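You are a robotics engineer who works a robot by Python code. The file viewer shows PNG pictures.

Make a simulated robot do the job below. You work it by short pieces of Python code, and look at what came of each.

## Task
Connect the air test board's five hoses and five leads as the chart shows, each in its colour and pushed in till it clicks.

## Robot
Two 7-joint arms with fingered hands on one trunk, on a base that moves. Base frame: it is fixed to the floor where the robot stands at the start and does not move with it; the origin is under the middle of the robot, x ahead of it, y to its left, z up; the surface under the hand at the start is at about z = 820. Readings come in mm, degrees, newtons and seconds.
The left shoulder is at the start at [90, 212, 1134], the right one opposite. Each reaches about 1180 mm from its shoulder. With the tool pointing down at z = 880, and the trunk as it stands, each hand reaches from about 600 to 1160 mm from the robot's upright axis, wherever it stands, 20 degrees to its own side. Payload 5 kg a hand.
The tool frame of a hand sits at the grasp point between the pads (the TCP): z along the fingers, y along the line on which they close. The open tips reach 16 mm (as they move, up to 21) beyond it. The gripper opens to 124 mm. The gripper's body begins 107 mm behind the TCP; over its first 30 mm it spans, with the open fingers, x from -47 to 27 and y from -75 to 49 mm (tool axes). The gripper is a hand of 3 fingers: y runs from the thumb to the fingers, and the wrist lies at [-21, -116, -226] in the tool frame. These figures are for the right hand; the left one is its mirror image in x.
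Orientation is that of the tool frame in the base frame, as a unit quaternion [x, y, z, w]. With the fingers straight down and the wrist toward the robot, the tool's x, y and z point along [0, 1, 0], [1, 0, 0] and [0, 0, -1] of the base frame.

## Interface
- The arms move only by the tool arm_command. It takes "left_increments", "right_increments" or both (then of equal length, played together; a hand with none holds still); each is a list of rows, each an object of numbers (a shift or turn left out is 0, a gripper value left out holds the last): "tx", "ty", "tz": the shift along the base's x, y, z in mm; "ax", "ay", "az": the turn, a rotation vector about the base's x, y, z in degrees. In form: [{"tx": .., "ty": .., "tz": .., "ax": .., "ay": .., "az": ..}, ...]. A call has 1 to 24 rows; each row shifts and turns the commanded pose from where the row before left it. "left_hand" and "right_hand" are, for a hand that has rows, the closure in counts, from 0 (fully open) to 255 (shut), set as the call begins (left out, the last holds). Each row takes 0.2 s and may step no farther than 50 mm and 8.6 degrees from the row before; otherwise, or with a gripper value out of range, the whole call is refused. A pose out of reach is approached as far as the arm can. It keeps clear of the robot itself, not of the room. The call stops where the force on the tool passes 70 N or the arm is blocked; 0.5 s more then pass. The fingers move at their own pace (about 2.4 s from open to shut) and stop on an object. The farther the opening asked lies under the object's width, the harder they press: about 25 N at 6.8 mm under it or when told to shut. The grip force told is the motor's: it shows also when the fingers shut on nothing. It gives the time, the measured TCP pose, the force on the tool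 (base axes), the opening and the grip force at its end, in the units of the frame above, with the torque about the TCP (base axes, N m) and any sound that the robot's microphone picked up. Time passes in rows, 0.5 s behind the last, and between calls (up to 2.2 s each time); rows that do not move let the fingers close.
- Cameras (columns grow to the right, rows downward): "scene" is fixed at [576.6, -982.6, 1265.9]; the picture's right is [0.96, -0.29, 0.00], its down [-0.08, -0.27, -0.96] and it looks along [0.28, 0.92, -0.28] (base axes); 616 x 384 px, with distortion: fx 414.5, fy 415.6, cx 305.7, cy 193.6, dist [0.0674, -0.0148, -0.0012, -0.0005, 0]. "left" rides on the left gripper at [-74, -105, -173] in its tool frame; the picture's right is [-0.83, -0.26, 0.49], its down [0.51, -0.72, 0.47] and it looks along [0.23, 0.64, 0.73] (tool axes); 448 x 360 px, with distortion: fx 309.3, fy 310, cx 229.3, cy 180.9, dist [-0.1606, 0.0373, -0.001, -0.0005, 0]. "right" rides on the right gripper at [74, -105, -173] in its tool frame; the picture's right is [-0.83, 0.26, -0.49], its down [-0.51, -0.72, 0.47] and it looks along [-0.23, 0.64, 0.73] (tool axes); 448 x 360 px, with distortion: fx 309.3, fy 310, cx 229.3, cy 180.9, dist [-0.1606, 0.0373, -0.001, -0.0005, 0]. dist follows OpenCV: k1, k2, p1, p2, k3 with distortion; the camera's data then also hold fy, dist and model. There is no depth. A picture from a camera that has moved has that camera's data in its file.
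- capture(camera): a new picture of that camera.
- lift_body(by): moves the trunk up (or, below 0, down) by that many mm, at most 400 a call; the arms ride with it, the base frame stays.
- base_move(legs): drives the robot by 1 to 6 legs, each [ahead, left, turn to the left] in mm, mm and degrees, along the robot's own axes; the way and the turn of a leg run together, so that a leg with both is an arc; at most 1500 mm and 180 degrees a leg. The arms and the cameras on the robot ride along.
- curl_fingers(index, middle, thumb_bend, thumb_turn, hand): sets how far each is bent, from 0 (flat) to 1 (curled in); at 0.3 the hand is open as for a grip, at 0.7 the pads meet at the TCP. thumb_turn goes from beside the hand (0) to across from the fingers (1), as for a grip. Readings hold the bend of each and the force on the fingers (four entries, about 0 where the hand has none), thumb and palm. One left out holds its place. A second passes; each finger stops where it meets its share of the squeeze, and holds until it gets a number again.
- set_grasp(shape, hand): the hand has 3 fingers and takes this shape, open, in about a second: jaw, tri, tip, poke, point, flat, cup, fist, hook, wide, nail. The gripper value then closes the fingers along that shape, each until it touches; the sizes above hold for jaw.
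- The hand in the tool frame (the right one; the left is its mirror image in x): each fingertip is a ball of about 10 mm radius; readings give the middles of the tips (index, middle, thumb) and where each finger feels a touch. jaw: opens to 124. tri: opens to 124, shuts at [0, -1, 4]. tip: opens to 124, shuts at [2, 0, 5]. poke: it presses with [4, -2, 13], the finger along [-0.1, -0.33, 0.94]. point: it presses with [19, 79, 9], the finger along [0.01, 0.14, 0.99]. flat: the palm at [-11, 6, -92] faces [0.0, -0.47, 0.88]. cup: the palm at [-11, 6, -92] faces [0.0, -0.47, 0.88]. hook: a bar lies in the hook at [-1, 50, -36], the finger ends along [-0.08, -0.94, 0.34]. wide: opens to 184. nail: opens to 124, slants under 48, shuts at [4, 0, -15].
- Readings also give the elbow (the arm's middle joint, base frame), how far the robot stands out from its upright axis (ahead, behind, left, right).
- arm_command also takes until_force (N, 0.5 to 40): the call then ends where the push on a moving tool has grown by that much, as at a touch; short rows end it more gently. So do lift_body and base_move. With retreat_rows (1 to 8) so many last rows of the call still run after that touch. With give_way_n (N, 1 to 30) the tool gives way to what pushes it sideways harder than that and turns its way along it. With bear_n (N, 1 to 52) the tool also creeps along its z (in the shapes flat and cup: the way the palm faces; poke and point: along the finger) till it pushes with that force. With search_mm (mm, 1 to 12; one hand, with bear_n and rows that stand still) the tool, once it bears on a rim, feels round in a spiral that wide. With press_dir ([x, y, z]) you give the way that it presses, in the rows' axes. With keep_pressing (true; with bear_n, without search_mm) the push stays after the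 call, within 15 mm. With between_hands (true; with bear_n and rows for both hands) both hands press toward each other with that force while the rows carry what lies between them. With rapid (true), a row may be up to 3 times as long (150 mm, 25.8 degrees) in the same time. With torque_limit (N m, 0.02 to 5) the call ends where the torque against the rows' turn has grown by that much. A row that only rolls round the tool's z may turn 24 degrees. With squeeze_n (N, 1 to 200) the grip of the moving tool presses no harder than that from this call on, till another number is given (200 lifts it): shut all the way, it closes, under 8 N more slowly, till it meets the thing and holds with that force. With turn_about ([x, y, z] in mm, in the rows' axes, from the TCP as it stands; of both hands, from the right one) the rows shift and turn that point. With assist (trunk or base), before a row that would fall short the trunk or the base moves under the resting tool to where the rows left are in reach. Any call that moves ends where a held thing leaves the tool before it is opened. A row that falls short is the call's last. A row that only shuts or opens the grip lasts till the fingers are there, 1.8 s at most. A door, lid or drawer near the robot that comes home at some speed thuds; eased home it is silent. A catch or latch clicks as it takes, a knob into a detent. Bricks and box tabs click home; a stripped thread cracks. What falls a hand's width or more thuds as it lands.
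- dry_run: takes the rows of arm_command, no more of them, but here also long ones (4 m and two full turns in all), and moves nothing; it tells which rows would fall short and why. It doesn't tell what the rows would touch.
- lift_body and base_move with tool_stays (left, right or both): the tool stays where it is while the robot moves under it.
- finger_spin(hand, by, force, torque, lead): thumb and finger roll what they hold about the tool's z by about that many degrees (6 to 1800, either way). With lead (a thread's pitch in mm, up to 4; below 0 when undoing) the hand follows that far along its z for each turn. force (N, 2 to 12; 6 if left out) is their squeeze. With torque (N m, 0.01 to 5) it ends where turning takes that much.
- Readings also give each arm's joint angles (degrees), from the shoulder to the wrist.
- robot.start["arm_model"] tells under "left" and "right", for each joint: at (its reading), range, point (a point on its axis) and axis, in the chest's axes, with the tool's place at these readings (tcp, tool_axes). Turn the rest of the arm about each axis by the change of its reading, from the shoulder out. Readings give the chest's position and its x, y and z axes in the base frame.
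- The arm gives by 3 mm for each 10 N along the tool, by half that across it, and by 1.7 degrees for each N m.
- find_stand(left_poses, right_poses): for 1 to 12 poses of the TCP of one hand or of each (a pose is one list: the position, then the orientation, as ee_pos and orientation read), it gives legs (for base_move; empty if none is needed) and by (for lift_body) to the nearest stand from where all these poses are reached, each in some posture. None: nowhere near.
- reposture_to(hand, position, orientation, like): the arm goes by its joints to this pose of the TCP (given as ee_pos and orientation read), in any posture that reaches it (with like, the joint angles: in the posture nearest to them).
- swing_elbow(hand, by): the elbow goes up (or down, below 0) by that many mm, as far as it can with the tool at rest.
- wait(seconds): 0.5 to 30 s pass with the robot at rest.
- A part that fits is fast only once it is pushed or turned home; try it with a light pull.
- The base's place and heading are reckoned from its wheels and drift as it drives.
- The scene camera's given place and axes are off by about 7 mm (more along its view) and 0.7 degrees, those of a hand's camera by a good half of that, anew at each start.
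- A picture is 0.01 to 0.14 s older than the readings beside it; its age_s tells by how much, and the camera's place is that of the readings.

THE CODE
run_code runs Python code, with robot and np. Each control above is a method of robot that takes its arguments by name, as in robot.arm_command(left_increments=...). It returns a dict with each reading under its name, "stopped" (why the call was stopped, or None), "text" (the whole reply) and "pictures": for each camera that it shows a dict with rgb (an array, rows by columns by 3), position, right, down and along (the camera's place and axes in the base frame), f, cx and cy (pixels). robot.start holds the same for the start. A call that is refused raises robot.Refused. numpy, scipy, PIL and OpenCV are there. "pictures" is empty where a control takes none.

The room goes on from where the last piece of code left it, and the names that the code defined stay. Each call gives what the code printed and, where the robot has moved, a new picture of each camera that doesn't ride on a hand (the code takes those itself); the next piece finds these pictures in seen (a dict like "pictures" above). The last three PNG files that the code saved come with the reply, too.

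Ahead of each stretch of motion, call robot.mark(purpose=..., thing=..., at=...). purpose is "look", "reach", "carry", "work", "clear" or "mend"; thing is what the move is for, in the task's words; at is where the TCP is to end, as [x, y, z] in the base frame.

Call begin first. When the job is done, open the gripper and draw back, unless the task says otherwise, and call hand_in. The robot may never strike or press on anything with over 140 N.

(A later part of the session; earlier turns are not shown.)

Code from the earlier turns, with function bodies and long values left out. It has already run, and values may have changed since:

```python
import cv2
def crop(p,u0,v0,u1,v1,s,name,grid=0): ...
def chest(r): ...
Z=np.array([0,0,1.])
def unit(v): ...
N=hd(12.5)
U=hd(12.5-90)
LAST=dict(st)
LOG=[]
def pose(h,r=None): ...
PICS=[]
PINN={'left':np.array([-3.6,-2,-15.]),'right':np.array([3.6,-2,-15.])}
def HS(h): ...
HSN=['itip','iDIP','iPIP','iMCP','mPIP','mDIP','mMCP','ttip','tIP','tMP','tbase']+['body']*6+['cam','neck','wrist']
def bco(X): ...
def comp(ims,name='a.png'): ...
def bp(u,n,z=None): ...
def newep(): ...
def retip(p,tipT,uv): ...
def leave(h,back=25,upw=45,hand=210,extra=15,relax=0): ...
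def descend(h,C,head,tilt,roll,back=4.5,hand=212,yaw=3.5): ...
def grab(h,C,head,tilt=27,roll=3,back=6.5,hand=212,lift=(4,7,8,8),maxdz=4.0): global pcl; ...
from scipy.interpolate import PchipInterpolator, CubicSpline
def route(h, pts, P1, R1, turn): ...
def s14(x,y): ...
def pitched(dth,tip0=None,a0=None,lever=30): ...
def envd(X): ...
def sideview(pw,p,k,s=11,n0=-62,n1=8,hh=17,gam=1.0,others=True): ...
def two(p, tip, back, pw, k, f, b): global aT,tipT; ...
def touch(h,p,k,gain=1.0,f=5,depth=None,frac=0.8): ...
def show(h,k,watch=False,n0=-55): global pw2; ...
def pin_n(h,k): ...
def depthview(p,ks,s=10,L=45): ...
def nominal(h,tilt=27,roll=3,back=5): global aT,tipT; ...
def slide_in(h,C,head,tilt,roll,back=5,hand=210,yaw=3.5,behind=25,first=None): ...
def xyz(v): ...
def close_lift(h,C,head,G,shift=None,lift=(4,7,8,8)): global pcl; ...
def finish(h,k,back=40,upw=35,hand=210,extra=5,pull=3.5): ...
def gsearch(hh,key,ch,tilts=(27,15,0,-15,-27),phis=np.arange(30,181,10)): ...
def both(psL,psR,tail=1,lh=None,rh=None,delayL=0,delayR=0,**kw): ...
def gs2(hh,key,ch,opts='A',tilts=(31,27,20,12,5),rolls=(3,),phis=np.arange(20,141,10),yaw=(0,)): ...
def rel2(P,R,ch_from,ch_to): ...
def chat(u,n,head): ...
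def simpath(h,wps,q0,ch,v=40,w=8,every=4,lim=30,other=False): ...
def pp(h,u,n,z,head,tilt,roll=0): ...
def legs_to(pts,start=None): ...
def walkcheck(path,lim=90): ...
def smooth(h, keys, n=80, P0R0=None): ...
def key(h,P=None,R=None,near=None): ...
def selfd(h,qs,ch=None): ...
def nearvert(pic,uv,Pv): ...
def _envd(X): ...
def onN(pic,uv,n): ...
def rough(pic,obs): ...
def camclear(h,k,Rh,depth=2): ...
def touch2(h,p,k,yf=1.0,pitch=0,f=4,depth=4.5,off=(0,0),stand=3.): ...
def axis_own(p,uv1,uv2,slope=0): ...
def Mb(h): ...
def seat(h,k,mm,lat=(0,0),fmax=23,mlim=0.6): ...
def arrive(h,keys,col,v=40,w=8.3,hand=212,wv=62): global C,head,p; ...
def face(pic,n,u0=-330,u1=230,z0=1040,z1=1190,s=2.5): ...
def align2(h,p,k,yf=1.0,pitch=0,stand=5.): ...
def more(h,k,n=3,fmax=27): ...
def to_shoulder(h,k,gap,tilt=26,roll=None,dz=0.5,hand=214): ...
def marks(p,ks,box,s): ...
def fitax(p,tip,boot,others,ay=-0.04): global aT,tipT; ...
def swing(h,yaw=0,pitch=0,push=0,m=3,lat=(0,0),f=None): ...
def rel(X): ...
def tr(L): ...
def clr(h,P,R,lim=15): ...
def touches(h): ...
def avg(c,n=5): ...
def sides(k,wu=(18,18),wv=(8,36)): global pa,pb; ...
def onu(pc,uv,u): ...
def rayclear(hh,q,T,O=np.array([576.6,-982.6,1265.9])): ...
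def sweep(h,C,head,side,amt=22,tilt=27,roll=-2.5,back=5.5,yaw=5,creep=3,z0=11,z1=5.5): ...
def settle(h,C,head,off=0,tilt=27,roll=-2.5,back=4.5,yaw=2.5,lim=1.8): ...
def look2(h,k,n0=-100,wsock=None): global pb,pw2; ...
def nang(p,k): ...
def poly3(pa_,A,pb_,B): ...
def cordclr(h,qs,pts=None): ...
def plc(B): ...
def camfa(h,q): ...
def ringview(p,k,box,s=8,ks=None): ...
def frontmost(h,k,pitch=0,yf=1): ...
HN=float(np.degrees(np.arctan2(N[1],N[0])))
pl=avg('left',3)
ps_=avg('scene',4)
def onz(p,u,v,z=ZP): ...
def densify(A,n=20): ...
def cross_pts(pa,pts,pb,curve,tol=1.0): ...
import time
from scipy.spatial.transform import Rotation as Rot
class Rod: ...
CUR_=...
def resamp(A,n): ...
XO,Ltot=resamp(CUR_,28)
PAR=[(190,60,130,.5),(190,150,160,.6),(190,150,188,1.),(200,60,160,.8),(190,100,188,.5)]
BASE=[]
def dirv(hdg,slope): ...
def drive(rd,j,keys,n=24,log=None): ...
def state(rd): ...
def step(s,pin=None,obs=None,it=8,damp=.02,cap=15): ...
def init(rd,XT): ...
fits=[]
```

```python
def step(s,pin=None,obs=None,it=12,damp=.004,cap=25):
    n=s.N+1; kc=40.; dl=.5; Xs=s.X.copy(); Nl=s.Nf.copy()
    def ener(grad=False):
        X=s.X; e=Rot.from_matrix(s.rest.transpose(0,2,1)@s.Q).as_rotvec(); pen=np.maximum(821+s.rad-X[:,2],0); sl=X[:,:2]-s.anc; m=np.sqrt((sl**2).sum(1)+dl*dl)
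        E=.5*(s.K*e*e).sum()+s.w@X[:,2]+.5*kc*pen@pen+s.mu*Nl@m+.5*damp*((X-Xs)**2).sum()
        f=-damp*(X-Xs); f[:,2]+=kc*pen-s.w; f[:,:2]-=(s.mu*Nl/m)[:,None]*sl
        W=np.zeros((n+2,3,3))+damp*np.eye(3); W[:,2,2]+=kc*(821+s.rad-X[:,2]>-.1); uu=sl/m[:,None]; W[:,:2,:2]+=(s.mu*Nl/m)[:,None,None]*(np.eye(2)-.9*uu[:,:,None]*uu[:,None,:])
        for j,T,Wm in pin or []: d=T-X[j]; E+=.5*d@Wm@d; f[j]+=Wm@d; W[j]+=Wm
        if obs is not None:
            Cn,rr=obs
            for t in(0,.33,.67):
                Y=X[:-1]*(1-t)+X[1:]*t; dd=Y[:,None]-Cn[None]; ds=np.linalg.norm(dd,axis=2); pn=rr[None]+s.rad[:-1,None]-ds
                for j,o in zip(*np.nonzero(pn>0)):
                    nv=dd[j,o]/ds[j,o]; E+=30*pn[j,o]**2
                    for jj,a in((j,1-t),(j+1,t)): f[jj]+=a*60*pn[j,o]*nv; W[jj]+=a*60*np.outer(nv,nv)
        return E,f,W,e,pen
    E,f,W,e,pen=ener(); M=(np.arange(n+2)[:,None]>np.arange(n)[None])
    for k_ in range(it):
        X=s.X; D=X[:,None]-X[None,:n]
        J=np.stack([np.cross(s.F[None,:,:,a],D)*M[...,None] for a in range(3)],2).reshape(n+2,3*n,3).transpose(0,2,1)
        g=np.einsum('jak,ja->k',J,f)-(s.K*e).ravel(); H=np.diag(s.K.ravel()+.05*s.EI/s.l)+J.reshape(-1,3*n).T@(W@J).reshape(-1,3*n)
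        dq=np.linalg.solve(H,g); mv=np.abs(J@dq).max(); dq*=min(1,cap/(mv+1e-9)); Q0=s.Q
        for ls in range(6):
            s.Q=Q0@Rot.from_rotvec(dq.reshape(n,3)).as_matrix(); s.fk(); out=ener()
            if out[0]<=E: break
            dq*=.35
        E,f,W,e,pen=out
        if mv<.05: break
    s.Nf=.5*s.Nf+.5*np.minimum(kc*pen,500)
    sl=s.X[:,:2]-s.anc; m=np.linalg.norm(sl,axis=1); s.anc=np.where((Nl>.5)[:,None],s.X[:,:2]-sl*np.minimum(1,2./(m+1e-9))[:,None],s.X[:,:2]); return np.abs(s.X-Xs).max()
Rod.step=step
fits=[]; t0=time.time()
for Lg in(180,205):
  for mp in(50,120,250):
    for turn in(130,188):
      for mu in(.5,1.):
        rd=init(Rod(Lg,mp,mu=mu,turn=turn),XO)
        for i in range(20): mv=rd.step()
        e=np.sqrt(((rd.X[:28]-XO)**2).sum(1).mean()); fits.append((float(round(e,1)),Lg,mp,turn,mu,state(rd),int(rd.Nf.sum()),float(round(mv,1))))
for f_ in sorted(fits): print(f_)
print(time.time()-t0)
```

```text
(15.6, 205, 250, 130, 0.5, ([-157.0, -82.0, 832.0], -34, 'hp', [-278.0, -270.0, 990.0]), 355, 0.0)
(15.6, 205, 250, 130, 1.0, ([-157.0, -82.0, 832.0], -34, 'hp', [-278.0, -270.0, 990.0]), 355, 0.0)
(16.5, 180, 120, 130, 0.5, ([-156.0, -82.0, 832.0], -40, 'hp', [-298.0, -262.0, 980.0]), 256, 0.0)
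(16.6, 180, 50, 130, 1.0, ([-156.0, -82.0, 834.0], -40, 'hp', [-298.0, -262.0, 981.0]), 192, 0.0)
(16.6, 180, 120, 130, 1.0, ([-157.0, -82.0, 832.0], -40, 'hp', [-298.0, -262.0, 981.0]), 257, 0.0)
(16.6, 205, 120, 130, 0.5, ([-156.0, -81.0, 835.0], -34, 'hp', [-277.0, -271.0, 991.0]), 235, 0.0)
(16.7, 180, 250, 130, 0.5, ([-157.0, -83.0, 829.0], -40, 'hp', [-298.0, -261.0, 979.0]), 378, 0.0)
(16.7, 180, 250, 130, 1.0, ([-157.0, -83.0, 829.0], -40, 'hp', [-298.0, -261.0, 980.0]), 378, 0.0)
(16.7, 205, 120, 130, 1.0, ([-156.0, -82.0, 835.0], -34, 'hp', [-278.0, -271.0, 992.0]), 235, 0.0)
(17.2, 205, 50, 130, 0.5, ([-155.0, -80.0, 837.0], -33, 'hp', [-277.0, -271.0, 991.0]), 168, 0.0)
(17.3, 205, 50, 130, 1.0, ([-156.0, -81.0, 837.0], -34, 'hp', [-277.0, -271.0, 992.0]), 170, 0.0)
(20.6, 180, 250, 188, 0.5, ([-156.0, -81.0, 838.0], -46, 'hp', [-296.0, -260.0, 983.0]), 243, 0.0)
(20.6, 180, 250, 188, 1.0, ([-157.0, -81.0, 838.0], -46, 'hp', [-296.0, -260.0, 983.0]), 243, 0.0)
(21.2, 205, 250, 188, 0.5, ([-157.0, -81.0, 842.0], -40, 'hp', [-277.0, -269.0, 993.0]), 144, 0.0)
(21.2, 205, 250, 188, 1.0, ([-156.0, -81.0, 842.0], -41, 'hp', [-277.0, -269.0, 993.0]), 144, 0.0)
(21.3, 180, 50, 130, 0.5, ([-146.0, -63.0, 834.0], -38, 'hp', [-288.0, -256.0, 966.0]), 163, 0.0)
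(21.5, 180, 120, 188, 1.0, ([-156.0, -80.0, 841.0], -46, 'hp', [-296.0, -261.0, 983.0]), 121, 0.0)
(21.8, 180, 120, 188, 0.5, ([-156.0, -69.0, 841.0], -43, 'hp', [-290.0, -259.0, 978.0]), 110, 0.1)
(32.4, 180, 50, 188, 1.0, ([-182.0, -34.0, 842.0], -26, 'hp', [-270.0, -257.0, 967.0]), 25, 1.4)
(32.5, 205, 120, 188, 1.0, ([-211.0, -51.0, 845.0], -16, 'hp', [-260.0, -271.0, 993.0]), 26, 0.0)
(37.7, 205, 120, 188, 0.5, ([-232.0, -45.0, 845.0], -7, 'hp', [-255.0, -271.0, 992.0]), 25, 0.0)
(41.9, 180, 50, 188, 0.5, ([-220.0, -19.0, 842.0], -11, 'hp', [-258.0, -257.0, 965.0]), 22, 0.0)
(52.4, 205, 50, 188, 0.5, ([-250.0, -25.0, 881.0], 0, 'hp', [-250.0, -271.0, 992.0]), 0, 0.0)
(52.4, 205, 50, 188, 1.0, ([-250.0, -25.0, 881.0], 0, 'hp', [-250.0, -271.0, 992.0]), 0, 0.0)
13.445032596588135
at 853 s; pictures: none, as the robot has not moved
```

```python
PAR=[(205,250,130,.5),(180,120,130,.7),(180,250,188,.6),(205,250,188,1.),(180,120,188,.8)]
BASE=[]
for Lg,mp,turn,mu in PAR:
    rd=init(Rod(Lg,mp,mu=mu,turn=turn),XO)
    for i in range(8): rd.step()
    BASE.append(rd)
for nm_,keys in dict(h110=[(-270,-270,920,-70,35),(-250,-290,890,-110,25)],h150=[(-270,-270,920,-70,35),(-260,-290,900,-110,30),(-260,-260,865,-150,20)],h180=[(-270,-270,920,-70,35),(-260,-290,900,-110,30),(-260,-260,875,-150,25),(-250,-230,850,-180,15)]).items():
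    print(nm_)
    for b in BASE:
        rd=drive(b.copy(),19,keys); s1=state(rd)
        for i in range(25): rd.step()
        print('  held',s1,' free',state(rd))
```

```text
h110
  held ([-115.0, -259.0, 826.0], -66, 'hp', [-327.0, -250.0, 978.0])  free ([-115.0, -245.0, 834.0], -91, 'hp', [-331.0, -261.0, 1004.0])
  held ([-129.0, -227.0, 827.0], -47, 'hp', [-327.0, -251.0, 979.0])  free ([-135.0, -208.0, 833.0], -86, 'hp', [-357.0, -239.0, 989.0])
  held ([-168.0, -191.0, 822.0], -19, 'hp', [-317.0, -256.0, 987.0])  free ([-181.0, -168.0, 840.0], -79, 'hp', [-344.0, -258.0, 1027.0])
  held ([-185.0, -180.0, 820.0], -15, 'hp', [-306.0, -265.0, 997.0])  free ([-192.0, -161.0, 844.0], -60, 'hp', [-307.0, -279.0, 1055.0])
  held ([-167.0, -192.0, 824.0], -19, 'hp', [-318.0, -256.0, 987.0])  free ([-179.0, -168.0, 843.0], -80, 'hp', [-345.0, -257.0, 1028.0])
h150
  held ([-114.0, -284.0, 824.0], -90, 'hp', [-344.0, -210.0, 940.0])  free ([-111.0, -277.0, 834.0], -102, 'hp', [-332.0, -257.0, 998.0])
  held ([-114.0, -266.0, 826.0], -79, 'hp', [-345.0, -206.0, 937.0])  free ([-112.0, -254.0, 833.0], -102, 'hp', [-351.0, -228.0, 966.0])
  held ([-122.0, -227.0, 823.0], -58, 'hp', [-342.0, -213.0, 943.0])  free ([-123.0, -206.0, 837.0], -100, 'hp', [-346.0, -232.0, 977.0])
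  held ([-158.0, -173.0, 819.0], -28, 'hp', [-333.0, -235.0, 962.0])  free ([-163.0, -165.0, 843.0], -71, 'hp', [-316.0, -272.0, 1034.0])
  held ([-127.0, -213.0, 824.0], -51, 'hp', [-341.0, -216.0, 945.0])  free ([-130.0, -191.0, 841.0], -94, 'hp', [-346.0, -238.0, 986.0])
h180
  held ([-108.0, -284.0, 823.0], -102, 'hp', [-340.0, -174.0, 913.0])  free ([-105.0, -282.0, 835.0], -104, 'hp', [-330.0, -256.0, 994.0])
  held ([-108.0, -279.0, 825.0], -97, 'hp', [-337.0, -165.0, 907.0])  free ([-105.0, -272.0, 833.0], -108, 'hp', [-346.0, -225.0, 958.0])
  held ([-106.0, -270.0, 824.0], -91, 'hp', [-334.0, -164.0, 906.0])  free ([-106.0, -242.0, 837.0], -112, 'hp', [-340.0, -221.0, 959.0])
  held ([-121.0, -168.0, 821.0], -46, 'hp', [-336.0, -208.0, 935.0])  free ([-125.0, -160.0, 842.0], -75, 'hp', [-309.0, -265.0, 1005.0])
  held ([-108.0, -275.0, 825.0], -94, 'hp', [-333.0, -162.0, 905.0])  free ([-110.0, -171.0, 840.0], -87, 'hp', [-329.0, -240.0, 973.0])
at 853 s; pictures: none, as the robot has not moved
```

```python
comp([crop(PICS[675],200,120,448,360,5,'tmp.jpg',20)],'a.png')
comp([crop(PICS[682],170,250,330,360,7,'tmp.jpg',10)],'b.png')
print(HSN,PINN)
```

```text
['itip', 'iDIP', 'iPIP', 'iMCP', 'mPIP', 'mDIP', 'mMCP', 'ttip', 'tIP', 'tMP', 'tbase', 'body', 'body', 'body', 'body', 'body', 'body', 'cam', 'neck', 'wrist'] {'left': array([ -3.6,  -2. , -15. ]), 'right': array([  3.6,  -2. , -15. ])}
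at 853 s; pictures: a.png, b.png
```

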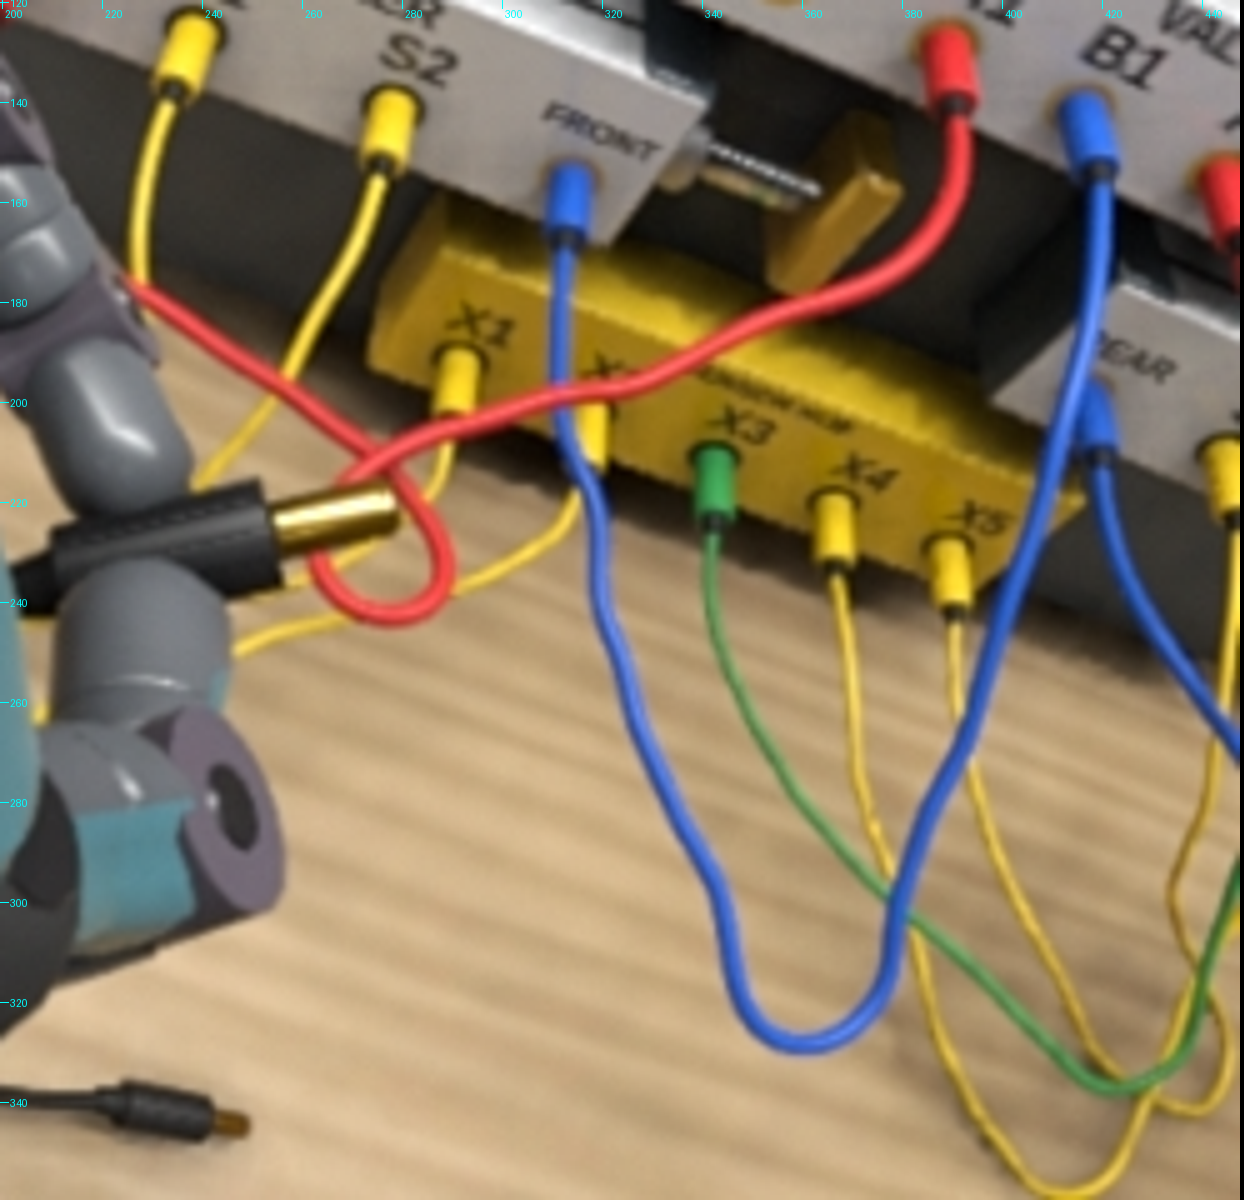

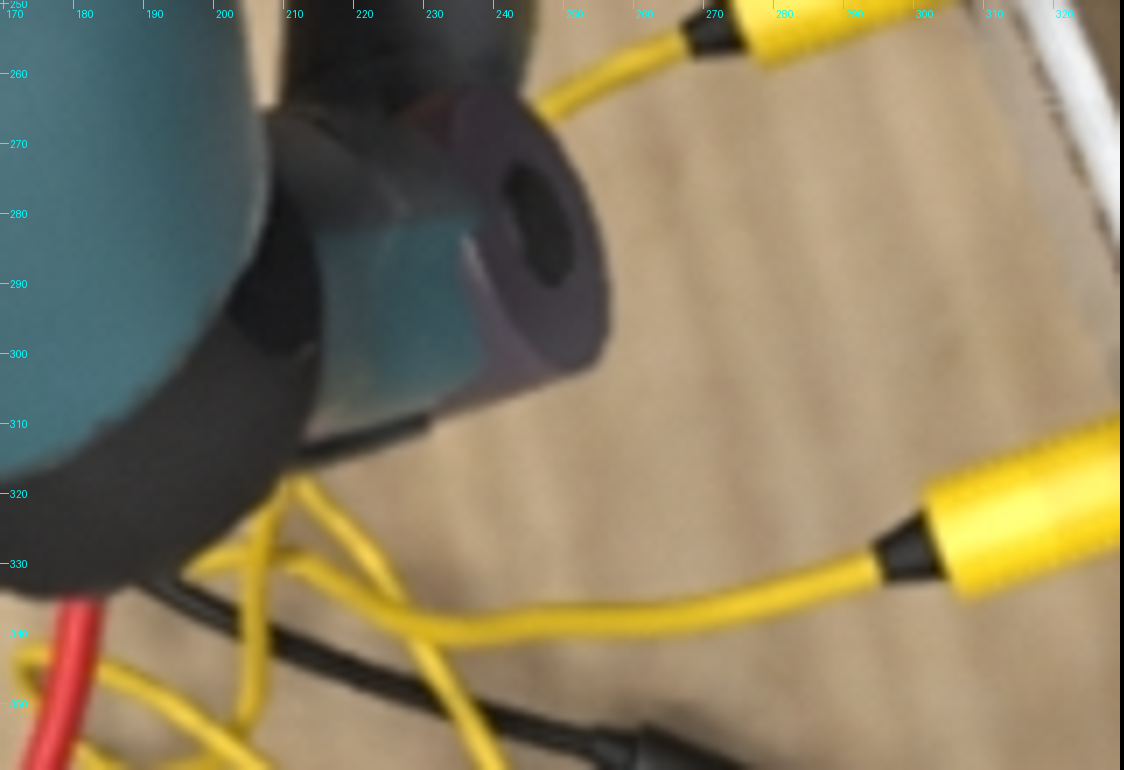

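```python
pa_=PICS[675]
print('red A'); cross_pts(pa_,[(389,158),(370,177),(340,190),(300,201),(275,211),(263,228),(277,243),(288,233)],ps_,[(264,128),(250,133),(240,139),(230,144),(222,149),(213,153),(205,154.5)])
print('red P'); cross_pts(pa_,[(226,177),(250,193),(275,211),(288,233)],ps_,[(238,146),(228,148.5),(220,151.5),(212,153.5),(205,154.5)])
print('blue'); cross_pts(pa_,[(312,200),(320,245),(343,298),(348,322),(360,329),(374,321),(381,295),(393,265),(410,220)],ps_,[(257,154),(245,158),(233,163),(222,170),(212,179),(207.5,186),(210,187.5),(216,185),(222,175),(232,163),(240,150),(247,141),(256,135)])
print('yellow'); cross_pts(pl,[(188,342),(196,353),(207,357),(220,350),(224,328),(205,346),(225,358)],ps_,[(235,188),(222,187),(212,189),(206,192),(202.5,195),(204,199),(207,201),(212,198),(217,192),(220,187),(222,178),(225,165),(230,157),(238,150)]);
```

```text
red A
(389, 158) [([-45.0, -64.0, 1075.0], [255.0, 131.0], 0.1)]
(370, 177) [([-66.0, -95.0, 1056.0], [244.0, 137.0], 0.4)]
(340, 190) [([-100.0, -118.0, 1036.0], [234.0, 142.0], 0.4)]
(300, 201) [([-145.0, -139.0, 1012.0], [224.0, 148.0], 0.3)]
(275, 211) [([-171.0, -157.0, 997.0], [217.0, 151.0], 0.1)]
(263, 228) [([-181.0, -183.0, 990.0], [209.0, 154.0], 0.2)]
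(277, 243) [([-161.0, -200.0, 993.0], [205.0, 154.0], 0.0)]
(288, 233) [([-150.0, -182.0, 996.0], [211.0, 153.0], 0.2)]
red P
(226, 177) [([-243.0, -119.0, 983.0], [221.0, 151.0], 0.2)]
(250, 193) [([-207.0, -136.0, 989.0], [220.0, 152.0], 0.1)]
(275, 211) [([-170.0, -155.0, 994.0], [218.0, 152.0], 0.3)]
(288, 233) [([-150.0, -182.0, 996.0], [212.0, 154.0], 0.2)]
blue
(312, 200) [([-110.0, -92.0, 973.0], [241.0, 160.0], 0.1), ([-116.0, -106.0, 986.0], [236.0, 156.0], 0.3)]
(320, 245) [([-86.0, -154.0, 958.0], [226.0, 167.0], 0.2), ([-83.0, -152.0, 953.0], [227.0, 169.0], 0.6)]
(343, 298) [([-37.0, -214.0, 941.0], [214.0, 178.0], 0.1), ([-27.0, -206.0, 925.0], [217.0, 183.0], 0.2)]
(348, 322) [([-18.0, -238.0, 925.0], [208.0, 185.0], 0.3), ([-14.0, -236.0, 919.0], [209.0, 187.0], 0.0)]
(360, 329) [([-1.0, -245.0, 927.0], [208.0, 186.0], 0.2), ([0.0, -244.0, 926.0], [208.0, 186.0], 0.0)]
(374, 321) [([10.0, -236.0, 945.0], [211.0, 180.0], 0.2), ([21.0, -229.0, 931.0], [214.0, 186.0], 0.1)]
(381, 295) [([7.0, -206.0, 967.0], [220.0, 172.0], 0.6), ([13.0, -202.0, 958.0], [222.0, 176.0], 0.4)]
(393, 265) [([13.0, -168.0, 989.0], [232.0, 164.0], 0.4), ([12.0, -170.0, 989.0], [231.0, 164.0], 0.5)]
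(410, 220) [([34.0, -98.0, 1014.0], [255.0, 155.0], 0.2), ([7.0, -127.0, 1039.0], [243.0, 146.0], 0.3)]
yellow
(188, 342) [([-208.0, -206.0, 841.0], [203.0, 194.0], 0.0), ([-208.0, -208.0, 836.0], [203.0, 196.0], 0.1)]
(196, 353) [([-191.0, -193.0, 856.0], [208.0, 191.0], 0.1), ([-190.0, -204.0, 824.0], [206.0, 200.0], 0.1)]
(207, 357) [([-182.0, -176.0, 864.0], [214.0, 189.0], 0.3), ([-181.0, -187.0, 829.0], [211.0, 199.0], 0.1)]
(220, 350) [([-186.0, -156.0, 864.0], [218.0, 188.0], 0.3), ([-186.0, -160.0, 852.0], [218.0, 191.0], 0.0)]
(224, 328) [([-213.0, -145.0, 856.0], [219.0, 188.0], 0.0), ([-214.0, -147.0, 850.0], [219.0, 189.0], 0.1)]
(205, 346) [([-197.0, -177.0, 859.0], [212.0, 189.0], 0.1), ([-197.0, -188.0, 822.0], [210.0, 200.0], 0.0)]
(225, 358) [([-175.0, -151.0, 868.0], [221.0, 187.0], 0.4), ([-176.0, -144.0, 897.0], [222.0, 179.0], 0.0)]
at 853 s; pictures: none, as the robot has not moved
```

```python
def rs(A,d=6):
    A=np.array(A,float); return resamp(A,int(resamp(A,2)[1]/d)+2)[0]
CORD=dict(red=rs([(-40,-5,1083),(-40,-40,1083),(-45,-64,1075),(-66,-95,1056),(-100,-118,1036),(-145,-139,1012),(-171,-157,997),(-181,-183,990),(-175,-198,991),(-161,-200,993),(-150,-182,996),(-170,-155,992),(-207,-136,989),(-243,-119,983),(-295,-85,982),(-315,-40,983),(-315,-5,983)]),
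 blue=rs([(-115,-5,983),(-115,-45,983),(-110,-92,973),(-86,-154,958),(-37,-214,938),(-18,-238,925),(0,-245,927),(15,-233,938),(10,-205,963),(12,-170,989),(8,-127,1030),(10,-70,1073),(10,-5,1083)]),
 blue2=rs([(115,-40,1083),(110,-120,1065),(105,-170,1040),(103,-220,1020),(100,-280,1006),(100,-265,985),(100,-150,985),(95,-40,983)]),
 y1=rs([(-250,-5,983),(-250,-45,980),(-245,-85,945),(-225,-125,890),(-210,-150,860),(-186,-160,852),(-181,-187,829),(-195,-204,824),(-208,-207,838),(-197,-177,859),(-175,-151,868),(-90,-100,872),(-55,-45,883)]),
 y2=rs([(-180,-5,983),(-180,-45,980),(-190,-85,945),(-205,-125,890),(-213,-145,856),(-220,-190,830),(-225,-170,860),(-182,-123,868),(-120,-75,878),(-110,-40,883)]))
BK=rs(CUR_,4); sB=np.linspace(Ltot,0,len(BK))
B3=np.c_[U,N,Z]
def hosepose(s_,roll,tilt,yaw=0,X=None):
    i=np.argmin(abs(sB-s_)); x=BK[i]; d=unit(BK[min(i+5,len(BK)-1)]-BK[i-5]); hdg=np.degrees(np.arctan2(-d[0],d[1]))
    return x,pp('left',*x,HN+hdg+yaw,tilt,roll),hdg
def handclr(P,R,s_,extra=6):
    X,r_=HS('left'); X=X.copy(); X[[0,1],1]+=extra; X[[7,8],1]-=extra; Xb=bco(P+X@R.T); out={}
    for n_,c in list(CORD.items())+[('upper',BK[sB>s_+45]),('lower',BK[sB<s_-25])]:
        D=np.linalg.norm(Xb[:,None]-c[None],axis=2)-r_[:,None]-3; j=D.min(1).argmin(); out[n_]=(int(D.min()),HSN[j])
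    return out
res=[]
for s_ in(130,145,160,175,190,205):
  for roll in range(-70,91,10):
    for tilt in range(-30,41,10):
      for yaw in(-30,-15,0,15,30):
        x,(P,R),hdg=hosepose(s_,roll,tilt,yaw)
        d=B3@dirv(hdg,35); 
        if abs(d@R[:,1])>.35: continue
        o=handclr(P,R,s_); m=min(v[0] for v in o.values())
        if m>5: res.append((m,s_,roll,tilt,yaw,round(float(d@R[:,1]),2),{k_:v for k_,v in o.items() if v[0]<30}))
for s_ in(130,145,160,175,190,205):
    for sg in(-1,1):
        for r_ in sorted([r for r in res if r[1]==s_ and r[2]*sg>0],key=lambda r:-r[0])[:4]: print(r_)
```

```text
(12, 130, -60, -10, 30, 0.29, {'y2': (12, 'itip'), 'upper': (16, 'mDIP'), 'lower': (14, 'itip')})
(12, 130, -60, 0, 30, 0.29, {'y2': (13, 'itip'), 'upper': (12, 'mDIP'), 'lower': (15, 'itip')})
(11, 130, -60, -20, 30, 0.29, {'red': (15, 'body'), 'y2': (12, 'itip'), 'upper': (11, 'cam'), 'lower': (14, 'itip')})
(8, 130, -60, 10, 30, 0.29, {'y2': (13, 'itip'), 'upper': (8, 'mDIP'), 'lower': (15, 'itip')})
(9, 130, 60, -20, -30, -0.29, {'red': (16, 'body'), 'y1': (9, 'tIP'), 'y2': (15, 'ttip'), 'upper': (15, 'mDIP'), 'lower': (16, 'ttip')})
(9, 130, 60, -10, -30, -0.29, {'red': (26, 'iMCP'), 'y1': (10, 'tIP'), 'y2': (15, 'ttip'), 'upper': (9, 'mDIP'), 'lower': (16, 'ttip')})
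(8, 130, 50, -10, -30, -0.18, {'red': (12, 'body'), 'y1': (14, 'tIP'), 'y2': (18, 'ttip'), 'upper': (8, 'mDIP'), 'lower': (18, 'ttip')})
(8, 130, 50, 0, -15, -0.3, {'red': (12, 'body'), 'y1': (10, 'tIP'), 'y2': (16, 'ttip'), 'upper': (8, 'mDIP'), 'lower': (16, 'ttip')})
(12, 145, -60, -10, 30, 0.29, {'y2': (24, 'itip'), 'upper': (18, 'mDIP'), 'lower': (12, 'itip')})
(12, 145, -60, 0, 30, 0.29, {'y2': (24, 'itip'), 'upper': (14, 'mDIP'), 'lower': (12, 'itip')})
(12, 145, -50, 10, 15, 0.3, {'y2': (25, 'itip'), 'upper': (14, 'mDIP'), 'lower': (12, 'itip')})
(11, 145, -60, 10, 30, 0.29, {'y2': (24, 'itip'), 'upper': (11, 'mDIP'), 'lower': (12, 'itip')})
(13, 145, 60, -20, -30, -0.29, {'red': (19, 'body'), 'y1': (20, 'tIP'), 'y2': (26, 'ttip'), 'upper': (18, 'mDIP'), 'lower': (13, 'ttip')})
(11, 145, 60, -10, -30, -0.29, {'red': (29, 'iMCP'), 'y1': (21, 'tIP'), 'y2': (26, 'ttip'), 'upper': (11, 'mDIP'), 'lower': (13, 'ttip')})
(10, 145, 60, -30, -30, -0.29, {'red': (10, 'body'), 'y1': (19, 'tIP'), 'y2': (26, 'ttip'), 'upper': (24, 'mDIP'), 'lower': (13, 'ttip')})
(9, 145, 50, -10, -30, -0.18, {'red': (21, 'body'), 'y1': (26, 'tIP'), 'y2': (29, 'ttip'), 'upper': (9, 'body'), 'lower': (15, 'ttip')})
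(14, 160, -60, -10, 30, 0.29, {'upper': (18, 'mDIP'), 'lower': (14, 'itip')})
(14, 160, -60, 0, 30, 0.29, {'upper': (14, 'mDIP'), 'lower': (15, 'itip')})
(13, 160, -50, 10, 15, 0.3, {'upper': (13, 'tMP'), 'lower': (14, 'itip')})
(11, 160, -60, -20, 30, 0.29, {'upper': (11, 'cam'), 'lower': (14, 'itip')})
(16, 160, 50, -20, -30, -0.18, {'red': (17, 'body'), 'upper': (16, 'mMCP'), 'lower': (18, 'ttip')})
(16, 160, 60, -20, -30, -0.29, {'red': (26, 'iMCP'), 'upper': (18, 'mDIP'), 'lower': (16, 'ttip')})
(14, 160, 50, -10, -15, -0.3, {'red': (18, 'body'), 'upper': (14, 'mMCP'), 'lower': (16, 'ttip')})
(14, 160, 60, -30, -30, -0.29, {'red': (14, 'body'), 'upper': (24, 'mDIP'), 'lower': (16, 'ttip')})
(14, 175, -60, -20, 30, 0.29, {'upper': (16, 'tMP'), 'lower': (14, 'itip')})
(14, 175, -60, -10, 30, 0.29, {'upper': (15, 'tMP'), 'lower': (14, 'itip')})
(13, 175, -60, 0, 30, 0.29, {'upper': (13, 'tMP'), 'lower': (15, 'itip')})
(9, 175, -60, 10, 30, 0.29, {'upper': (9, 'tMP'), 'lower': (15, 'itip')})
(16, 175, 60, -30, -30, -0.29, {'red': (24, 'body'), 'upper': (21, 'iPIP'), 'lower': (16, 'ttip')})
(15, 175, 60, -20, -30, -0.29, {'upper': (15, 'mMCP'), 'lower': (16, 'ttip')})
(14, 175, 50, -30, -30, -0.18, {'red': (14, 'body'), 'upper': (17, 'mMCP'), 'lower': (18, 'ttip')})
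(13, 175, 50, -20, -15, -0.3, {'red': (15, 'body'), 'blue': (20, 'cam'), 'upper': (13, 'mMCP'), 'lower': (16, 'ttip')})
(14, 190, -60, -20, 30, 0.29, {'upper': (14, 'tMP'), 'lower': (14, 'itip')})
(12, 190, -60, -10, 30, 0.29, {'upper': (12, 'tMP'), 'lower': (14, 'itip')})
(10, 190, -60, 0, 30, 0.29, {'upper': (10, 'tMP'), 'lower': (15, 'itip')})
(7, 190, -60, 10, 30, 0.29, {'upper': (7, 'tMP'), 'lower': (15, 'itip')})
(13, 190, 50, -30, -15, -0.3, {'red': (13, 'body'), 'blue': (17, 'cam'), 'upper': (13, 'mMCP'), 'lower': (16, 'ttip')})
(11, 190, 50, -30, -30, -0.18, {'red': (29, 'body'), 'upper': (11, 'mMCP'), 'lower': (18, 'ttip')})
(10, 190, 20, 40, -30, 0.19, {'upper': (10, 'tbase'), 'lower': (18, 'itip')})
(8, 190, 30, 40, -30, 0.07, {'upper': (8, 'mDIP'), 'lower': (20, 'itip')})
(10, 205, -60, -20, 30, 0.29, {'upper': (10, 'tIP'), 'lower': (12, 'itip')})
(9, 205, -60, -30, 30, 0.29, {'upper': (9, 'cam'), 'lower': (12, 'itip')})
(9, 205, -60, -10, 30, 0.29, {'upper': (9, 'tIP'), 'lower': (12, 'itip')})
(9, 205, -60, 0, 30, 0.29, {'upper': (9, 'tIP'), 'lower': (12, 'itip')})
(16, 205, 30, 40, -30, 0.07, {'upper': (16, 'mDIP'), 'lower': (17, 'itip')})
(15, 205, 20, 40, -30, 0.19, {'upper': (18, 'mDIP'), 'lower': (15, 'itip')})
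(14, 205, 40, 40, -30, -0.05, {'upper': (14, 'mDIP'), 'lower': (17, 'ttip')})
(13, 205, 10, 40, -30, 0.3, {'upper': (15, 'tbase'), 'lower': (13, 'itip')})
at 853 s; pictures: none, as the robot has not moved
```

```python
for L_ in LOG[-14:]:
    print(L_['clock'],L_['left_opening'],L_['left_grip_force'],L_['left_fingertips'],[ (k_,v) for k_,v in L_.items() if k_.startswith('left') and 'touch' in k_], L_.get('left_bend',L_.get('left_finger bends')))
print([k_ for k_ in LAST if k_.startswith('left')])
q0=np.array(LAST['left_joint angles']); ch=chest(LAST)
for s_,roll,tilt,yaw in[(160,50,-20,-30),(160,50,-10,-15),(175,60,-20,-30),(190,20,40,-30),(205,30,40,-30),(160,-50,10,15),(160,-60,0,30)]:
    x,(P,R),hdg=hosepose(s_,roll,tilt,yaw); print(s_,roll,tilt,yaw,x.round(),round(hdg))
    simpath('left',[(bp(-270,-330,1100),pose('left')[1]),(P-80*R[:,2],R),(P,R)],q0,ch,40,8,every=100,lim=25)
```

```text
829.6 22.0 0.2 [[-5.7, 20.9, -14.0], [13.1, -4.2, -56.4], [-3.8, -21.9, -15.7]] [] [0.72, 0.93, 0.5, 1.0]
830.5 22.2 0.0 [[-5.2, 20.5, -14.7], [13.1, -4.2, -56.4], [-3.8, -21.9, -15.7]] [('left_touch', [[3.3, 24.4, -7.3], None, None])] [0.72, 0.93, 0.5, 1.0]
832.4 9.0 11.7 [[-6.0, 13.0, -14.6], [13.0, -3.8, -69.3], [-3.1, -16.2, -17.3]] [('left_touch', [[-4.2, 6.1, -13.1], None, [-1.0, -8.1, -14.3]])] [0.74, 1.0, 0.5, 1.0]
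833.7 7.1 10.8 [[-6.1, 12.5, -14.7], [13.1, -1.8, -72.1], [-3.1, -16.2, -17.3]] [('left_touch', [[-4.0, 5.3, -13.0], None, [-2.8, -8.0, -14.4]])] [0.74, 1.0, 0.5, 1.0]
837.5 6.2 12.9 [[-6.4, 11.9, -13.7], [13.2, -2.2, -70.2], [-3.1, -16.2, -17.3]] [('left_touch', [[-4.2, 6.3, -11.0], None, [-4.6, -8.1, -11.9]])] [0.74, 1.0, 0.5, 1.0]
841.1 6.3 11.8 [[-6.2, 11.6, -15.3], [13.7, -2.0, -72.5], [-4.2, -15.3, -16.6]] [('left_touch', [[-5.1, 4.6, -12.4], None, [-3.9, -8.5, -13.0]])] [0.75, 1.0, 0.5, 1.0]
844.6 4.5 24.7 [[-7.5, 11.5, -13.9], [13.2, -2.7, -71.2], [-2.7, -15.3, -16.9]] [('left_touch', [[-7.1, 5.3, -9.2], None, [-5.5, -9.6, -9.7]])] [0.75, 1.0, 0.5, 1.0]
846.7 4.5 25.5 [[-5.6, 12.0, -14.8], [13.2, -2.7, -71.2], [-2.8, -16.0, -15.8]] [('left_touch', [[-3.4, 5.1, -9.4], None, [-6.4, -8.6, -9.7]])] [0.74, 1.0, 0.5, 1.0]
847.4 4.7 24.5 [[-5.6, 12.0, -14.8], [13.2, -2.7, -71.2], [-2.2, -14.5, -15.8]] [('left_touch', [[-2.7, 5.2, -10.3], None, [-4.6, -8.9, -10.2]])] [0.75, 1.0, 0.5, 1.0]
848.2 4.7 25.5 [[-5.6, 12.0, -14.8], [13.2, -2.7, -71.2], [-2.2, -14.5, -15.8]] [('left_touch', [[-2.5, 4.8, -9.5], None, [-4.0, -8.6, -10.0]])] [0.75, 1.0, 0.5, 1.0]
849.1 4.6 24.9 [[-5.6, 12.0, -14.8], [13.2, -2.7, -71.2], [-2.2, -14.5, -15.8]] [('left_touch', [[-3.4, 5.1, -9.5], None, [-2.6, -7.9, -9.6]])] [0.75, 1.0, 0.5, 1.0]
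850.2 4.6 25.2 [[-5.6, 12.0, -14.8], [13.2, -2.7, -71.2], [-4.3, -15.0, -15.7]] [('left_touch', [[-3.7, 5.0, -10.1], None, [-4.3, -7.8, -11.6]])] [0.75, 1.0, 0.5, 1.0]
851.1 8.9 0.0 [[-5.2, 14.8, -14.8], [13.2, -2.7, -71.2], [-5.0, -18.1, -15.4]] [('left_touch', [[-4.6, 6.7, -11.3], None, [-2.4, -7.8, -13.2]])] [0.74, 1.0, 0.5, 1.0]
852.6 23.2 0.0 [[-4.7, 20.9, -14.0], [12.5, -4.2, -57.1], [-3.0, -22.5, -15.8]] [] [0.72, 0.93, 0.5, 1.0]
['left_ee_pos', 'left_orientation', 'left_force', 'left_moment', 'left_opening', 'left_grip_force', 'left_shape', 'left_bend', 'left_finger forces', 'left_fingertips', 'left_joint angles', 'left_elbow', "left joints allow a turn about the tool's z of", 'left_mean force', 'left_touch', 'left hand out of reach, approached as far as the arm can']
160 50 -20 -30 [-249. -202.  907.] -37
   0 [-258.  -90. 1125.] [  90.   42.  -65.   86.   48. -107.  125.] m 8 elb [-387. -545. 1247.]
   20 [-249. -202.  907.] [  82.   49. -109.  105.  -23.  -97.  107.] m 18 elb [-420. -612. 1185.]
  min m 1 {}
160 50 -10 -15 [-249. -202.  907.] -37
   0 [-258.  -90. 1125.] [  90.   42.  -65.   86.   48. -107.  125.] m 8 elb [-386. -545. 1247.]
   19 [-249. -202.  907.] [  81.   46. -107.  104.  -18. -103.  113.] m 12 elb [-407. -598. 1179.]
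  min m -1 {}
175 60 -20 -30 [-256. -213.  916.] -37
   0 [-258.  -90. 1125.] [  90.   42.  -65.   86.   48. -107.  125.] m 8 elb [-387. -546. 1247.]
   20 [-256. -213.  916.] [  82.   48. -114.  104.  -31. -104.  113.] m 11 elb [-416. -607. 1182.]
  min m -2 {}
190 20 40 -30 [-264. -223.  925.] -37
   0 [-258.  -90. 1125.] [  90.   42.  -65.   86.   48. -107.  125.] m 8 elb [-387. -546. 1247.]
   19 [-264. -223.  925.] [ 52.  70. -64. 105. -16. -16. 129.] m 39 elb [-499. -808. 1191.]
  min m 3 {}
205 30 40 -30 [-270. -231.  932.] -37
   0 [-258.  -90. 1125.] [  90.   42.  -65.   86.   48. -107.  125.] m 8 elb [-387. -545. 1247.]
   20 [-270. -231.  932.] [ 51.  71. -67. 105. -52. -21. 158.] m 14 elb [-501. -816. 1194.]
  min m 3 {}
160 -50 10 15 [-249. -202.  907.] -37
   0 [-258.  -89. 1125.] [  90.   42.  -65.   86.   48. -107.  125.] m 8 elb [-386. -545. 1247.]
   15 [-249. -202.  907.] [ 69.  53. -59.  82.  82. -80.  90.] m 35 elb [-439. -660. 1160.]
  min m 3 {}
160 -60 0 30 [-249. -202.  907.] -37
   0 [-258.  -89. 1125.] [  90.   42.  -65.   86.   48. -107.  125.] m 8 elb [-386. -545. 1247.]
   16 [-249. -202.  907.] [ 68.  50. -56.  76.  90. -85.  93.] m 30 elb [-429. -650. 1151.]
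  min m 3 {}
at 853 s; pictures: none, as the robot has not moved
```

```python
h='left'
def frames_from_keys(keys,n=30):
    return smooth(h,keys,n)
def carry_sim(rd,j,P0R0,ps,obs=True,log=None):
    # pinch rides with the tool
    P,R=P0R0; Rb=B3.T@R; d=unit(rd.X[j+1]-rd.X[j]); dT=Rb.T@d; dT[1]=0; dT=unit(dT)
    X_,r_=HS(h); X_=X_[[1,2,3,4,5,6,8,9,10,11,12,13,14,15,16,17]]; r_=r_[[1,2,3,4,5,6,8,9,10,11,12,13,14,15,16,17]]
    for P,R in list(ps)+[ps[-1]]*2:
        c=bco(P+R@PINN[h])[0]; d=B3.T@R@dT
        rd.step(pin=[(j,c-d*rd.l/2,np.eye(3)*300),(j+1,c+d*rd.l/2,np.eye(3)*300)],obs=(bco(P+X_@R.T),r_) if obs else None)
        if log is not None: log.append((rd.X.copy(),(P,R)))
    return rd
def draw(log,idx,name='a.png',extra=None):
    W_,H_=620,620; out=[]
    for ax,(o0,o1) in(((0,1),(-480,140)),((1,2),(-480,1400))):
        im=np.full((H_,W_,3),255,np.uint8); f=lambda X:np.c_[X[:,ax[0]]-o0,o1-X[:,ax[1]]].round().astype(np.int32)
        for n_,c in CORD.items(): cv2.polylines(im,[f(c)],False,{'r':(255,0,0),'b':(0,0,255),'y':(220,190,0)}[n_[0]],2)
        for t,i in enumerate(idx):
            X,(P,R)=log[i]; col=tuple(int(x) for x in cv2.applyColorMap(np.uint8([[255*t/max(1,len(idx)-1)]]),cv2.COLORMAP_VIRIDIS)[0,0][::-1])
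            cv2.polylines(im,[f(X)],False,col,2); cv2.polylines(im,[f(X[-3:])],False,col,8); cv2.polylines(im,[f(bco(P+np.array([PINN[h],[0,0,-110],[21,-116,-226]])@R.T))],False,col,1)
        if ax==(0,1): cv2.line(im,(0,140),(W_,140),(0,0,0),1); cv2.line(im,(0,594),(W_,594),(0,0,0),1)
        else: cv2.line(im,(0,1400-821),(W_,1400-821),(0,0,0),1); cv2.line(im,(480,0),(480,H_),(0,0,0),1)
        out.append(im)
    comp(out,name)
K0=(-249,-202,907,HN-37-22,-15,50)
P0R0=pp(h,*K0)
trial=dict(A=[K0,(-285,-270,965,HN-75,-40,45),(-265,-305,975,HN-105,-35,25),(-235,-300,930,HN-115,-20,10),(-235,-285,895,HN-112,-5,0)],
 B=[K0,(-290,-265,960,HN-75,-30,45),(-280,-305,965,HN-100,-20,25),(-255,-305,930,HN-110,-5,10),(-255,-290,890,HN-110,10,0)])
for nm_,keys in trial.items():
    print(nm_)
    for ib,b in enumerate(BASE):
        log=[]; rd=carry_sim(b.copy(),18,P0R0,smooth(h,keys,28),log=log); s1=state(rd)
        for i in range(25): rd.step()
        print('  held',s1,' free',state(rd))
        if ib==2: log.append((rd.X.copy(),log[-1][1])); draw(log,[0,5,10,15,20,25,29,30],{'A':'a.png','B':'b.png'}[nm_])
```

```text
A
  held ([-140.0, -171.0, 821.0], -24, 'hp', [-290.0, -266.0, 984.0])  free ([-150.0, -158.0, 834.0], -56, 'hp', [-311.0, -274.0, 1022.0])
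  held ([-165.0, -161.0, 822.0], -8, 'hp', [-292.0, -264.0, 981.0])  free ([-181.0, -148.0, 834.0], -54, 'hp', [-332.0, -268.0, 1025.0])
  held ([-141.0, -174.0, 822.0], -19, 'hp', [-296.0, -257.0, 975.0])  free ([-155.0, -153.0, 839.0], -76, 'hp', [-337.0, -254.0, 1005.0])
  held ([-192.0, -164.0, 817.0], 5, 'hp', [-286.0, -265.0, 987.0])  free ([-201.0, -157.0, 844.0], -54, 'hp', [-301.0, -281.0, 1060.0])
  held ([-152.0, -170.0, 823.0], -12, 'hp', [-296.0, -258.0, 976.0])  free ([-168.0, -149.0, 842.0], -72, 'hp', [-335.0, -259.0, 1017.0])
B
  held ([-97.0, -277.0, 825.0], -75, 'hp', [-319.0, -243.0, 961.0])  free ([-96.0, -264.0, 834.0], -98, 'hp', [-323.0, -258.0, 991.0])
  held ([-136.0, -197.0, 825.0], -31, 'hp', [-316.0, -248.0, 966.0])  free ([-148.0, -179.0, 833.0], -74, 'hp', [-351.0, -250.0, 1001.0])
  held ([-124.0, -214.0, 824.0], -39, 'hp', [-317.0, -242.0, 961.0])  free ([-132.0, -190.0, 838.0], -94, 'hp', [-346.0, -238.0, 985.0])
  held ([-179.0, -179.0, 818.0], -6, 'hp', [-314.0, -249.0, 970.0])  free ([-192.0, -161.0, 844.0], -60, 'hp', [-307.0, -279.0, 1055.0])
  held ([-134.0, -203.0, 825.0], -31, 'hp', [-316.0, -243.0, 962.0])  free ([-143.0, -179.0, 841.0], -89, 'hp', [-347.0, -244.0, 997.0])
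at 853 s; pictures: a.png, b.png
```

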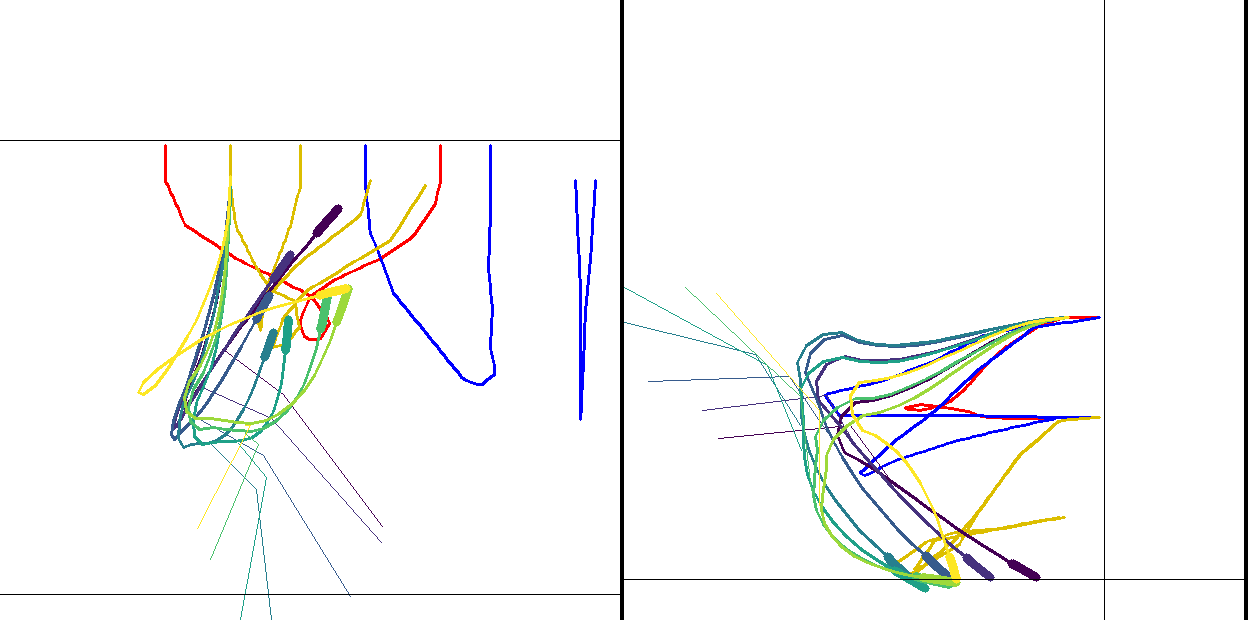

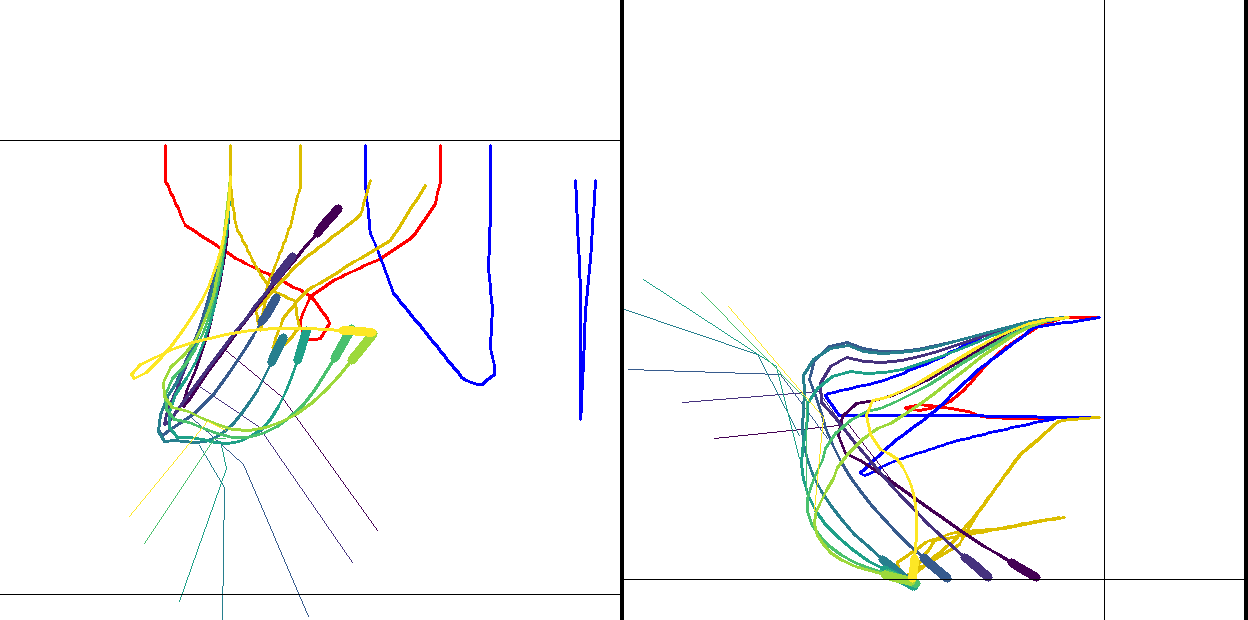

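```python
trial=dict(A=[K0,(-290,-268,975,HN-68,-22,45),(-285,-295,1020,HN-100,-8,25),(-255,-290,995,HN-125,5,10),(-240,-280,915,HN-125,15,0)],
 B=[K0,(-290,-268,975,HN-68,-22,45),(-285,-295,1020,HN-100,-8,25),(-265,-285,990,HN-135,5,10),(-255,-265,895,HN-140,20,0)])
for nm_,keys in trial.items():
    print(nm_)
    for ib,b in enumerate(BASE):
        log=[]; rd=carry_sim(b.copy(),18,P0R0,smooth(h,keys,28),log=log); s1=state(rd)
        for i in range(25): rd.step()
        print('  held',s1,' free',state(rd))
        if ib==2: log.append((rd.X.copy(),log[-1][1])); draw(log,[0,5,10,15,20,25,29,30],{'A':'a.png','B':'b.png'}[nm_])
```

```text
A
  held ([-88.0, -310.0, 833.0], -98, 'hp', [-321.0, -248.0, 972.0])  free ([-89.0, -302.0, 835.0], -110, 'hp', [-319.0, -255.0, 982.0])
  held ([-92.0, -333.0, 838.0], -108, 'hp', [-323.0, -238.0, 960.0])  free ([-92.0, -324.0, 834.0], -122, 'hp', [-325.0, -221.0, 941.0])
  held ([-93.0, -330.0, 836.0], -105, 'hp', [-320.0, -236.0, 959.0])  free ([-114.0, -254.0, 836.0], -116, 'hp', [-345.0, -218.0, 959.0])
  held ([-91.0, -310.0, 831.0], -97, 'hp', [-319.0, -245.0, 971.0])  free ([-123.0, -216.0, 842.0], -96, 'hp', [-327.0, -257.0, 1006.0])
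  held ([-97.0, -346.0, 840.0], -114, 'hp', [-321.0, -233.0, 956.0])  free ([-112.0, -152.0, 840.0], -80, 'hp', [-323.0, -244.0, 974.0])
B
  held ([-100.0, -313.0, 830.0], -103, 'hp', [-334.0, -223.0, 948.0])  free ([-99.0, -308.0, 835.0], -112, 'hp', [-325.0, -254.0, 986.0])
  held ([-109.0, -341.0, 834.0], -114, 'hp', [-333.0, -211.0, 936.0])  free ([-107.0, -333.0, 833.0], -126, 'hp', [-334.0, -218.0, 943.0])
  held ([-110.0, -339.0, 832.0], -112, 'hp', [-330.0, -210.0, 936.0])  free ([-123.0, -264.0, 836.0], -120, 'hp', [-350.0, -215.0, 960.0])
  held ([-103.0, -316.0, 829.0], -103, 'hp', [-331.0, -220.0, 947.0])  free ([-127.0, -223.0, 842.0], -99, 'hp', [-331.0, -256.0, 1008.0])
  held ([-123.0, -363.0, 836.0], -125, 'hp', [-328.0, -206.0, 933.0])  free ([-113.0, -145.0, 840.0], -77, 'hp', [-321.0, -246.0, 974.0])
at 853 s; pictures: a.png, b.png
```

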